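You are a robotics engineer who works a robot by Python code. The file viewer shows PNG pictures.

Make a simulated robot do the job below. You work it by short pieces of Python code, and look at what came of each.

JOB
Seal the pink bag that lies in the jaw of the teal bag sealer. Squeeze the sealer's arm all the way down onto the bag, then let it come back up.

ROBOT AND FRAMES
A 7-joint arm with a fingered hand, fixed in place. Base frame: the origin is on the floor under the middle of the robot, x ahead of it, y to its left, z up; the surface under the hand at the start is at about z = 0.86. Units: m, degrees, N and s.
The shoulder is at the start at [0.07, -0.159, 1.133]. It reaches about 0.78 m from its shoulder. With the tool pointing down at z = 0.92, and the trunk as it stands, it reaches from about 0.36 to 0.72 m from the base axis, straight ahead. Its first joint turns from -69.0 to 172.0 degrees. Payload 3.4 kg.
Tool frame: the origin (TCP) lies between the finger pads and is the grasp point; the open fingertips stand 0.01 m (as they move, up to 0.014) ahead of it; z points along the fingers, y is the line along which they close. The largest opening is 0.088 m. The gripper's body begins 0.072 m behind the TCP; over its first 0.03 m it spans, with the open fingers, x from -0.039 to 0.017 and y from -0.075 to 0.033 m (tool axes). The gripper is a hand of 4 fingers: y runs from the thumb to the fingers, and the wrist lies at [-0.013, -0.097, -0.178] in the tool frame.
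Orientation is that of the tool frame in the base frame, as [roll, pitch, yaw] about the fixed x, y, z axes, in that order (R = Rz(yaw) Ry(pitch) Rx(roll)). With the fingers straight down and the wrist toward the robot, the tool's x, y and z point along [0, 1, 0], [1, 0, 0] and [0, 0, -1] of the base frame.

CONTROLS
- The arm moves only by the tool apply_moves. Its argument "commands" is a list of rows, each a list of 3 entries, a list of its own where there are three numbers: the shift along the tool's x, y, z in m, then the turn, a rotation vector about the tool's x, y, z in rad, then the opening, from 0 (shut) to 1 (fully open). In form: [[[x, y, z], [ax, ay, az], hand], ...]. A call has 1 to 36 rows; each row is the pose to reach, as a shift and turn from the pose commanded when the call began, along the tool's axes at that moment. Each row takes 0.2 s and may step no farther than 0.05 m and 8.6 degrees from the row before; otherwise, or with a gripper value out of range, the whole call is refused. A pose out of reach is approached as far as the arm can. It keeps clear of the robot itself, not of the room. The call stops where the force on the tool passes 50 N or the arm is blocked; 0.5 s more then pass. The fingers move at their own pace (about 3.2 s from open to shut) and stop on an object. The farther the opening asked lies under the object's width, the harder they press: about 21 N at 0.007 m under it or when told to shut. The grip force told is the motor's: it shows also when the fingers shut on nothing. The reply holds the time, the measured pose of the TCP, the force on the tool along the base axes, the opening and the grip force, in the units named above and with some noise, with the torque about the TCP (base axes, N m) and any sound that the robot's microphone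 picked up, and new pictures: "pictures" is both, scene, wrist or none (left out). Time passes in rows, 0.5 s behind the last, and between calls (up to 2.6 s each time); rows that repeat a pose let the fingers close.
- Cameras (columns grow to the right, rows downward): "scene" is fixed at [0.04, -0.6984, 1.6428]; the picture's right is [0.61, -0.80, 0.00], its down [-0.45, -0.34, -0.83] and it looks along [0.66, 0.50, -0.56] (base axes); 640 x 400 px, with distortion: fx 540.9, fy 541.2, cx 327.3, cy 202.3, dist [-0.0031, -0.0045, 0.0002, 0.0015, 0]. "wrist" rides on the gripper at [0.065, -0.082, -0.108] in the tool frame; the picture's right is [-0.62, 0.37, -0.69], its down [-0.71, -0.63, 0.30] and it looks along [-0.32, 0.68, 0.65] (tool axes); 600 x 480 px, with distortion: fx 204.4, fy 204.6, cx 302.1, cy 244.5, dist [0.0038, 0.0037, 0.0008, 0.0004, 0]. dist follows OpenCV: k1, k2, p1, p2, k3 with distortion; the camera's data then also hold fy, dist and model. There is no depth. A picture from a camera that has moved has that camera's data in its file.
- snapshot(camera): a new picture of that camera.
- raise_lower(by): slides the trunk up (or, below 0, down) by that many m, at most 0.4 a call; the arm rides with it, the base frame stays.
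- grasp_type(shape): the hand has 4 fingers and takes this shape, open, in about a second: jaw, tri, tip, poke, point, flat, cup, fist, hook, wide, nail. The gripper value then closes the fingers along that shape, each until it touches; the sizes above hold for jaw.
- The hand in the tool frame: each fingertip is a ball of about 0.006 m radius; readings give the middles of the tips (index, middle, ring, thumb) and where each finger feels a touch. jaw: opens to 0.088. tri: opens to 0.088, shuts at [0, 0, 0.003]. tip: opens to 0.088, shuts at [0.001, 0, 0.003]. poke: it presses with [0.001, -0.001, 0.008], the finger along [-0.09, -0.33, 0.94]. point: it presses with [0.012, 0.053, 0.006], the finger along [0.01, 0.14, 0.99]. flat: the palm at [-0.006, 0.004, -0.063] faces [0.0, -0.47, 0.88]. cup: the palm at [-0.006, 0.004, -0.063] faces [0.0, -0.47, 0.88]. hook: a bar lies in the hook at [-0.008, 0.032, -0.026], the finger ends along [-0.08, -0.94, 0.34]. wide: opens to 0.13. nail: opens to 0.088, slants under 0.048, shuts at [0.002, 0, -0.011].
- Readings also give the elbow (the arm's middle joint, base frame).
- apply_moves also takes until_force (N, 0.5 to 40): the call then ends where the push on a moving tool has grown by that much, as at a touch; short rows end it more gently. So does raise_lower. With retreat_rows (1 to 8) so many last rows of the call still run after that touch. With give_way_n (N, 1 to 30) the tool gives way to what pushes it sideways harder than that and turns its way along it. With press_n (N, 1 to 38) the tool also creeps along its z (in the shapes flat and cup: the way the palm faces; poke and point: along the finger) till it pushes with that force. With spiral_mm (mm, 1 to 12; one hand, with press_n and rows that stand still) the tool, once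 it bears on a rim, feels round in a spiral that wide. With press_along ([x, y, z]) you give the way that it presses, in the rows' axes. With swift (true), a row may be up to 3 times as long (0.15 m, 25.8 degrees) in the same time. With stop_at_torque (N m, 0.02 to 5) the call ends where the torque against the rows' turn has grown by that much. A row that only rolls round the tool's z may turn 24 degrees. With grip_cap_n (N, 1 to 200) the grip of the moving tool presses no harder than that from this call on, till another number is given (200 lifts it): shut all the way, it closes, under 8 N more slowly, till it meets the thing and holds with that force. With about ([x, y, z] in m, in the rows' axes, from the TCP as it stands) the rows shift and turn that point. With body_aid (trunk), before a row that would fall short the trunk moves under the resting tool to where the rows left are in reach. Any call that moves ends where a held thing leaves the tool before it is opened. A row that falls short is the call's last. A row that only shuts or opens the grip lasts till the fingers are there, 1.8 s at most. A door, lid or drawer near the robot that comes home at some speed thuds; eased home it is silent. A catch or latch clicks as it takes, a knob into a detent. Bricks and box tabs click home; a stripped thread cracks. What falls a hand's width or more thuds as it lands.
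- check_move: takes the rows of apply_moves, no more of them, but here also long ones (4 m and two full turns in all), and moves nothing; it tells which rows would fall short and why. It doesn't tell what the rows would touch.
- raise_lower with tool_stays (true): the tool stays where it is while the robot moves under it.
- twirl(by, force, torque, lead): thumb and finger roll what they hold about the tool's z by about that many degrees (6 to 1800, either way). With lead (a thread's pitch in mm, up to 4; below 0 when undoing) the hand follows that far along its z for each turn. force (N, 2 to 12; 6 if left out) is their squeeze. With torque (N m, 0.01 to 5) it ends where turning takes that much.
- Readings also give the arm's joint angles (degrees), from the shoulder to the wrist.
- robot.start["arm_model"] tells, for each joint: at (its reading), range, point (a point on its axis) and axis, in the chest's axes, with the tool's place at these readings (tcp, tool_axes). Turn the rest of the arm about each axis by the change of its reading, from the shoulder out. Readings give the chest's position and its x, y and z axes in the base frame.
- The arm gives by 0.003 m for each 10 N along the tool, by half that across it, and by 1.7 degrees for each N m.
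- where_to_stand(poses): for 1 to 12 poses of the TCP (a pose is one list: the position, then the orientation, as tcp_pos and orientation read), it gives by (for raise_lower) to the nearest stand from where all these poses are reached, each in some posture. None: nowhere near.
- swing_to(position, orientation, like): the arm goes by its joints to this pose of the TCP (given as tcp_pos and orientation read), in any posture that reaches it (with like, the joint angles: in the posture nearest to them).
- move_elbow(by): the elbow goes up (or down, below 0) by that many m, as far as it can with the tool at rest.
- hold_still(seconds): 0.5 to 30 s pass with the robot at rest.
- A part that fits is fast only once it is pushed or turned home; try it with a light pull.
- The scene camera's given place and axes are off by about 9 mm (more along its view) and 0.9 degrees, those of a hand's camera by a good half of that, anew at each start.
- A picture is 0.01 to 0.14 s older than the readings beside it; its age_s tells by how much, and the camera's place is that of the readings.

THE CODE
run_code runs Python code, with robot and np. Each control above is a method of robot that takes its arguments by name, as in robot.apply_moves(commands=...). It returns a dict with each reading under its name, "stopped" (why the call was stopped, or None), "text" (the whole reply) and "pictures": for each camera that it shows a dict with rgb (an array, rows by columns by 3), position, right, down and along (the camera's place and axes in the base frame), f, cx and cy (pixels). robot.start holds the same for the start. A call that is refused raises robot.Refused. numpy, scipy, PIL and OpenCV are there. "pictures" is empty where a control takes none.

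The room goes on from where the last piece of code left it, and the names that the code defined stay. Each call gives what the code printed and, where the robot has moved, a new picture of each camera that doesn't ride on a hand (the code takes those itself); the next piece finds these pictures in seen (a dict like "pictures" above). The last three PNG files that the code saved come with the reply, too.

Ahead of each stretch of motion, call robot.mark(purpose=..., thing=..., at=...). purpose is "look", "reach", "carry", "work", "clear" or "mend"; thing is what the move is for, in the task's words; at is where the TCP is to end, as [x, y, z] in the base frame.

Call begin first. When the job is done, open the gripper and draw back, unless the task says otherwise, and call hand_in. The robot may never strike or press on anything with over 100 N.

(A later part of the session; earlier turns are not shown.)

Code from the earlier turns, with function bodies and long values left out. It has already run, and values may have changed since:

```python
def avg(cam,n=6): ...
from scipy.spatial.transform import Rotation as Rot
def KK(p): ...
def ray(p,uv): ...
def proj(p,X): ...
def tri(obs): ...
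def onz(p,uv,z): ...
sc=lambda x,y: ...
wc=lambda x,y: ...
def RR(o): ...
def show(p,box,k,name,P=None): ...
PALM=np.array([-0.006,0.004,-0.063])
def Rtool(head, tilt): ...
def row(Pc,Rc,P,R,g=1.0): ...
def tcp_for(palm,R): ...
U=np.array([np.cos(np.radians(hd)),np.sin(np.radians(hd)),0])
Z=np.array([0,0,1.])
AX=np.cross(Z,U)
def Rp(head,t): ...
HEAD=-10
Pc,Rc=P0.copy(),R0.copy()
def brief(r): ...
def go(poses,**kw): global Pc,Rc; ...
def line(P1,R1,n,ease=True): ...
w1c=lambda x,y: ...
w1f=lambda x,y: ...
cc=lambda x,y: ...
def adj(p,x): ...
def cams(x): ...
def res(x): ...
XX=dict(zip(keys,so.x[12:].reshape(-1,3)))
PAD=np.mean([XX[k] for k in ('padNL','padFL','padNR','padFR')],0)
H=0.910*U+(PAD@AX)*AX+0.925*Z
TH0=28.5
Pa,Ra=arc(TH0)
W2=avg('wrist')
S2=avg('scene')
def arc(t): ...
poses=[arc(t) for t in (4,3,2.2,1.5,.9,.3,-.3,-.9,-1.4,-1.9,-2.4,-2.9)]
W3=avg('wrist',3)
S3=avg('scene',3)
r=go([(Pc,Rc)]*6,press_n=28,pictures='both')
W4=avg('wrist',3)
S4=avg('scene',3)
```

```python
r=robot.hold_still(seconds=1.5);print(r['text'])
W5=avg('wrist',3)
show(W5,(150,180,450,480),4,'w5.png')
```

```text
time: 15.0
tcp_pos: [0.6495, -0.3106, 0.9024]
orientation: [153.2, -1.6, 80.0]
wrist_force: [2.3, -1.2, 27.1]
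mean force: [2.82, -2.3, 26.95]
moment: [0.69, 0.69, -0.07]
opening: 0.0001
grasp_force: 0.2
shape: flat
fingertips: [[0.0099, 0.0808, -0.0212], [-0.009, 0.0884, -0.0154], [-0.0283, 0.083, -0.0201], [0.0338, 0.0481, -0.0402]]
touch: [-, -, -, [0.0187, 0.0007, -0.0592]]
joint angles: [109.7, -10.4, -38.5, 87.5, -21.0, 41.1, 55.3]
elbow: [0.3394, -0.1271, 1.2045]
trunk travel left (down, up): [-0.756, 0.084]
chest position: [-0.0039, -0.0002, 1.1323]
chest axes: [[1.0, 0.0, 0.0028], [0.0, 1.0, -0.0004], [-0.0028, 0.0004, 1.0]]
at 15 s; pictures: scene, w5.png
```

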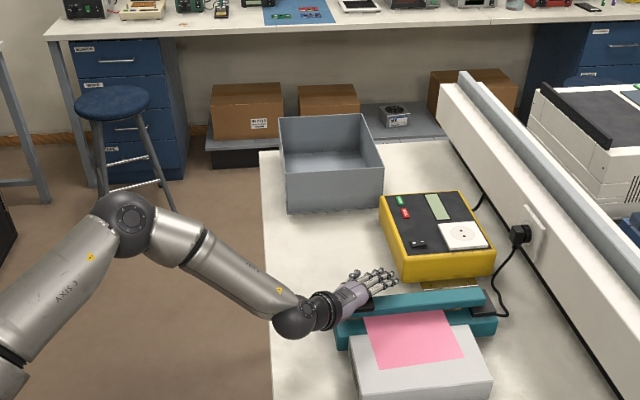

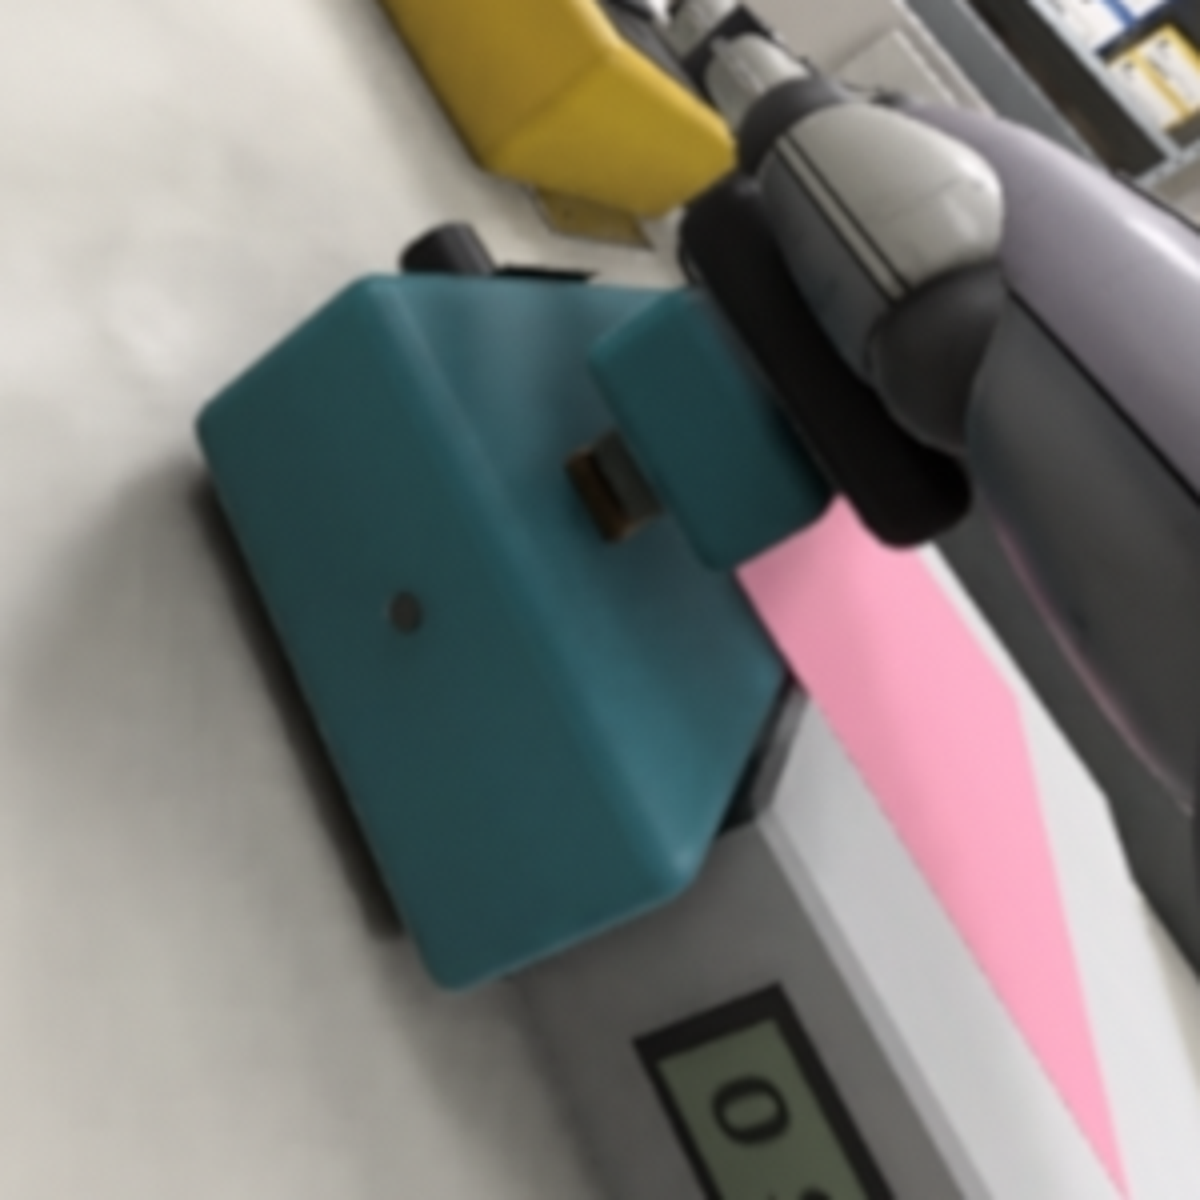

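```python
Pc,Rc=np.array(r['tcp_pos'])-0.008*Z,RR(r['orientation'])
poses=[arc(t) for t in (1,2.8,5.2,8,11,14,17,20,23,25.6,27.8,29.6,31.5)]
Pl,Rl=poses[-1]
Pe=tcp_for([0.62,-0.338,1.19],Rl)
Pm=Pl+np.array([0.012,-0.01,0.06])
poses+=[((1-s)**2*Pl+2*s*(1-s)*Pm+s*s*Pe,Rl) for s in (.12,.3,.52,.74,.91,1)]
print(robot.check_move(commands=[row(Pc,Rc,*p) for p in poses])['text'])
robot.mark(purpose='clear',thing="the sealer's arm",at=list(map(float,Pe)))
r=go(poses,pictures='both');print(r['text'])
W6=avg('wrist');S6=avg('scene')
show(W6,(130,220,380,470),5,'w6.png')
show(S6,(320,225,520,400),7,'s6.png')
```

```text
every row is in reach
fingertips at the last pose, as now bent (base frame): [[0.705, -0.328, 1.153], [0.709, -0.347, 1.145], [0.698, -0.364, 1.144], [0.675, -0.301, 1.173]]
time: 19.4
tcp_pos: [0.6267, -0.3126, 1.1211]
orientation: [173.7, -12.6, 77.4]
wrist_force: [0.4, 0.4, 0.1]
moment: [-0.01, -0.01, -0.03]
opening: 0.0001
grasp_force: 0.2
shape: flat
fingertips: [[0.0108, 0.0828, -0.0211], [-0.009, 0.0884, -0.0154], [-0.0283, 0.083, -0.0201], [0.0343, 0.0473, -0.0389]]
joint angles: [138.0, -4.5, -42.8, 74.7, -109.8, 46.7, 136.8]
elbow: [0.2739, -0.1556, 1.3293]
joints allow a turn about the tool's z of: [20.0, -60.0]
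trunk travel left (down, up): [-0.756, 0.084]
chest position: [0.0009, -0.002, 1.1341]
chest axes: [[1.0, 0.0, -0.0009], [0.0, 1.0, 0.0012], [0.0009, -0.0012, 1.0]]
at 19 s; pictures: scene, w6.png, s6.png
```

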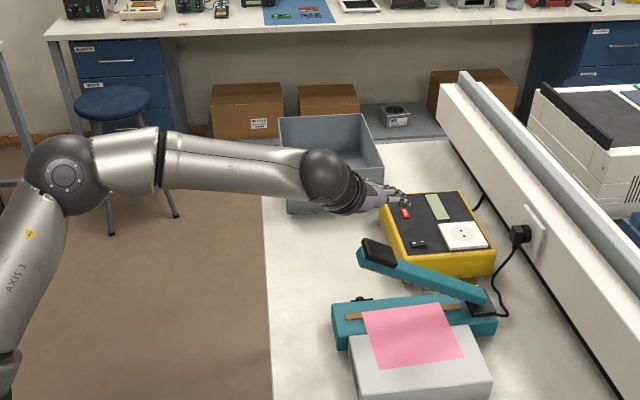

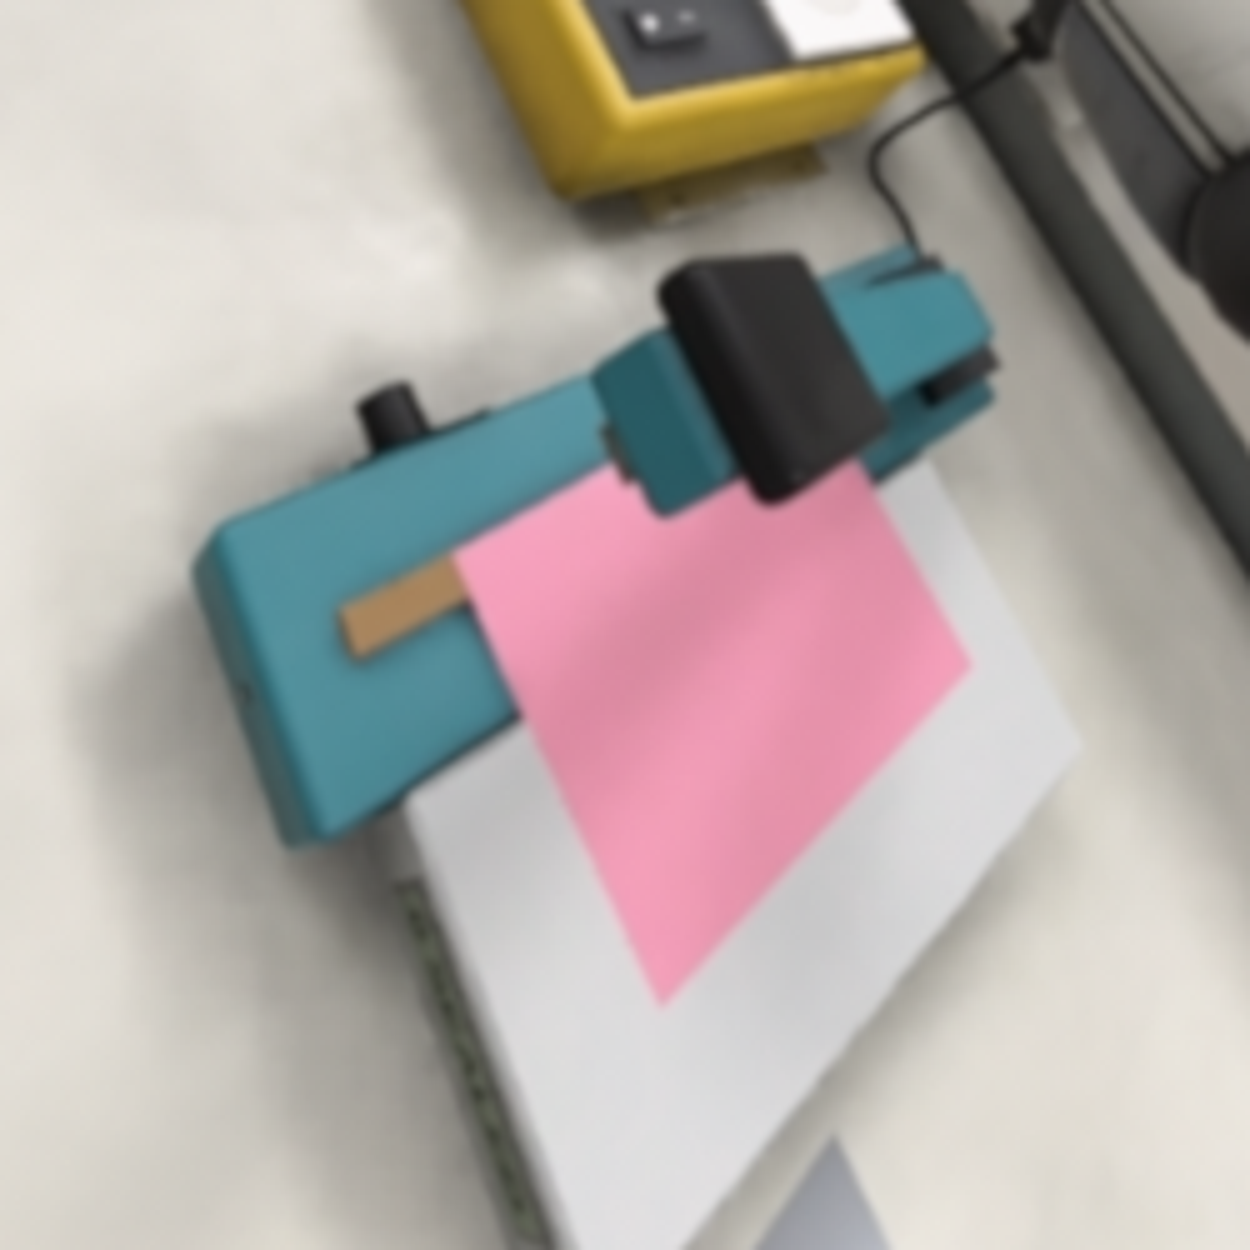

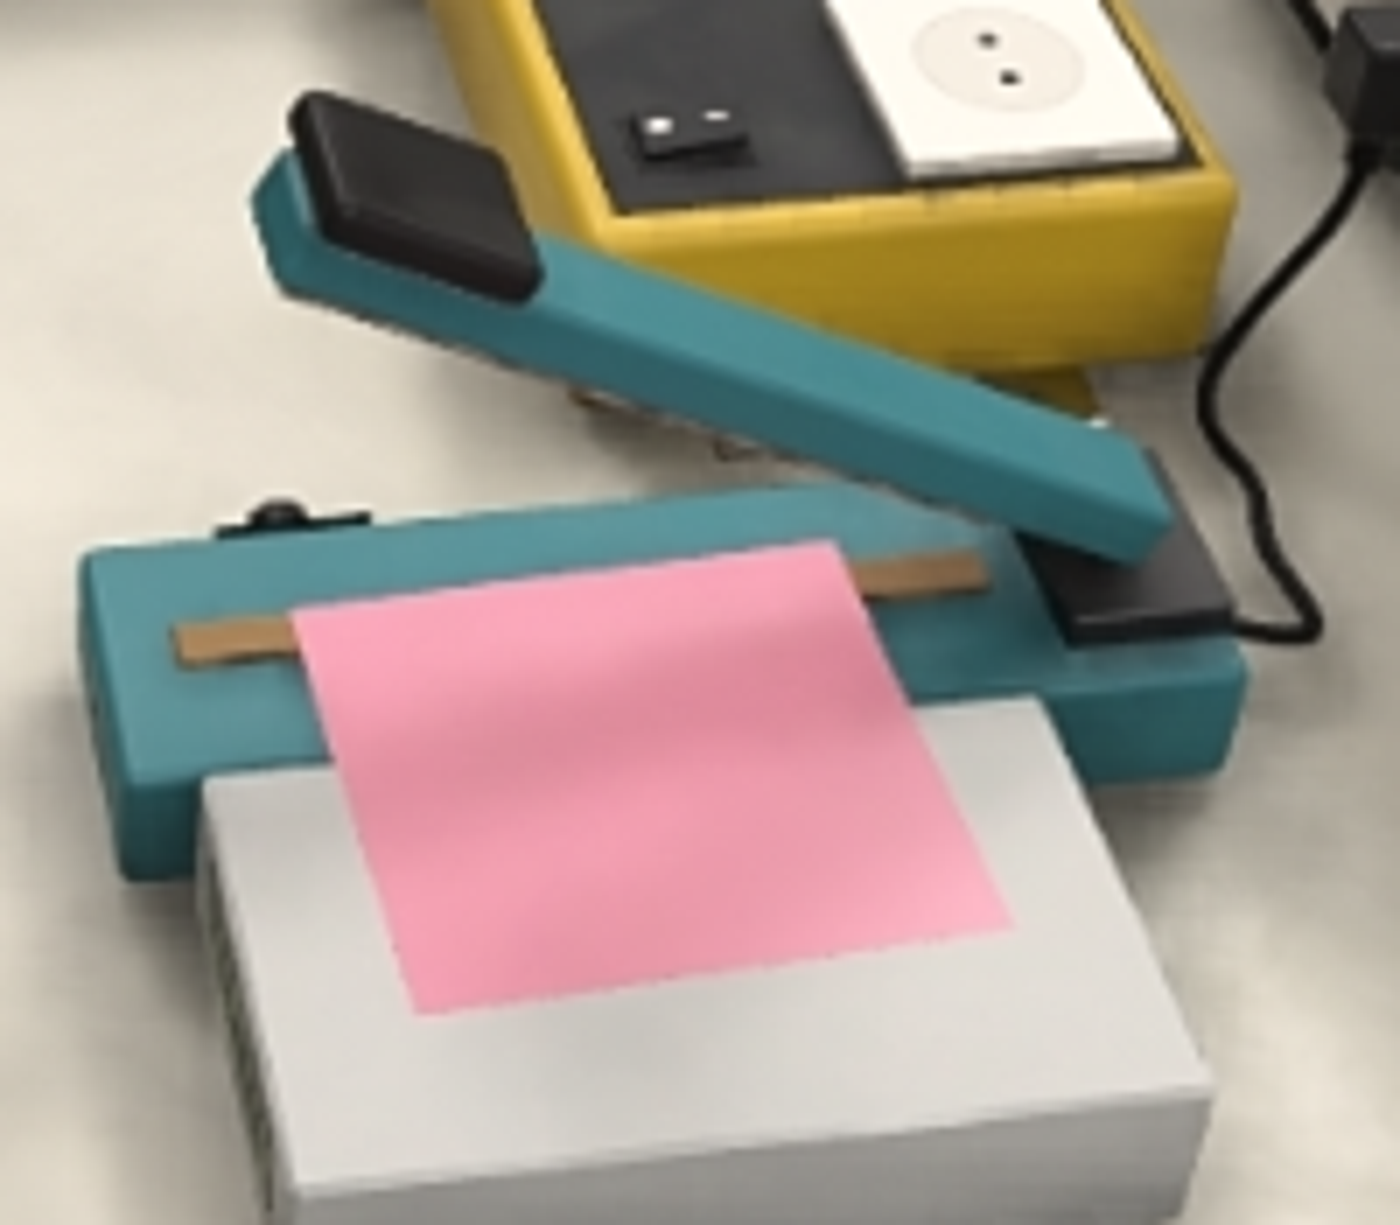

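```python
Pc,Rc=np.array(r['tcp_pos']),RR(r['orientation'])
Pe=Pc+np.array([-0.10,-0.02,0.04])
poses=line(Pe,Rc,5)
c=robot.check_move(commands=[row(Pc,Rc,*p) for p in poses])['text'];print(c)
if c.startswith('every row'):
    robot.mark(purpose='clear',thing="the sealer's arm",at=list(map(float,Pe)))
    r=go(poses,pictures='scene');brief(r)
```

```text
every row is in reach
fingertips at the last pose, as now bent (base frame): [[0.606, -0.348, 1.193], [0.609, -0.367, 1.185], [0.598, -0.384, 1.184], [0.575, -0.319, 1.212]]
{'stopped': None, 'time': 21.5, 'tcp_pos': [0.5277, -0.3316, 1.1616], 'orientation': [173.7, -12.6, 77.4], 'wrist_force': [-0.4, -0.2, -0.3], 'moment': [0.0, 0.01, -0.01], 'opening': 0.0001, 'joint angles': [154.9, -7.6, -46.6, 94.5, -112.2, 50.8, 126.8]}
at 21 s; pictures: scene
```

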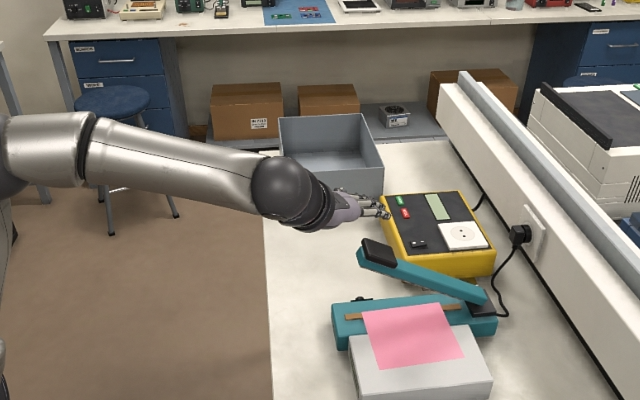

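Request:
hand_in()

```text
Handed in.
```

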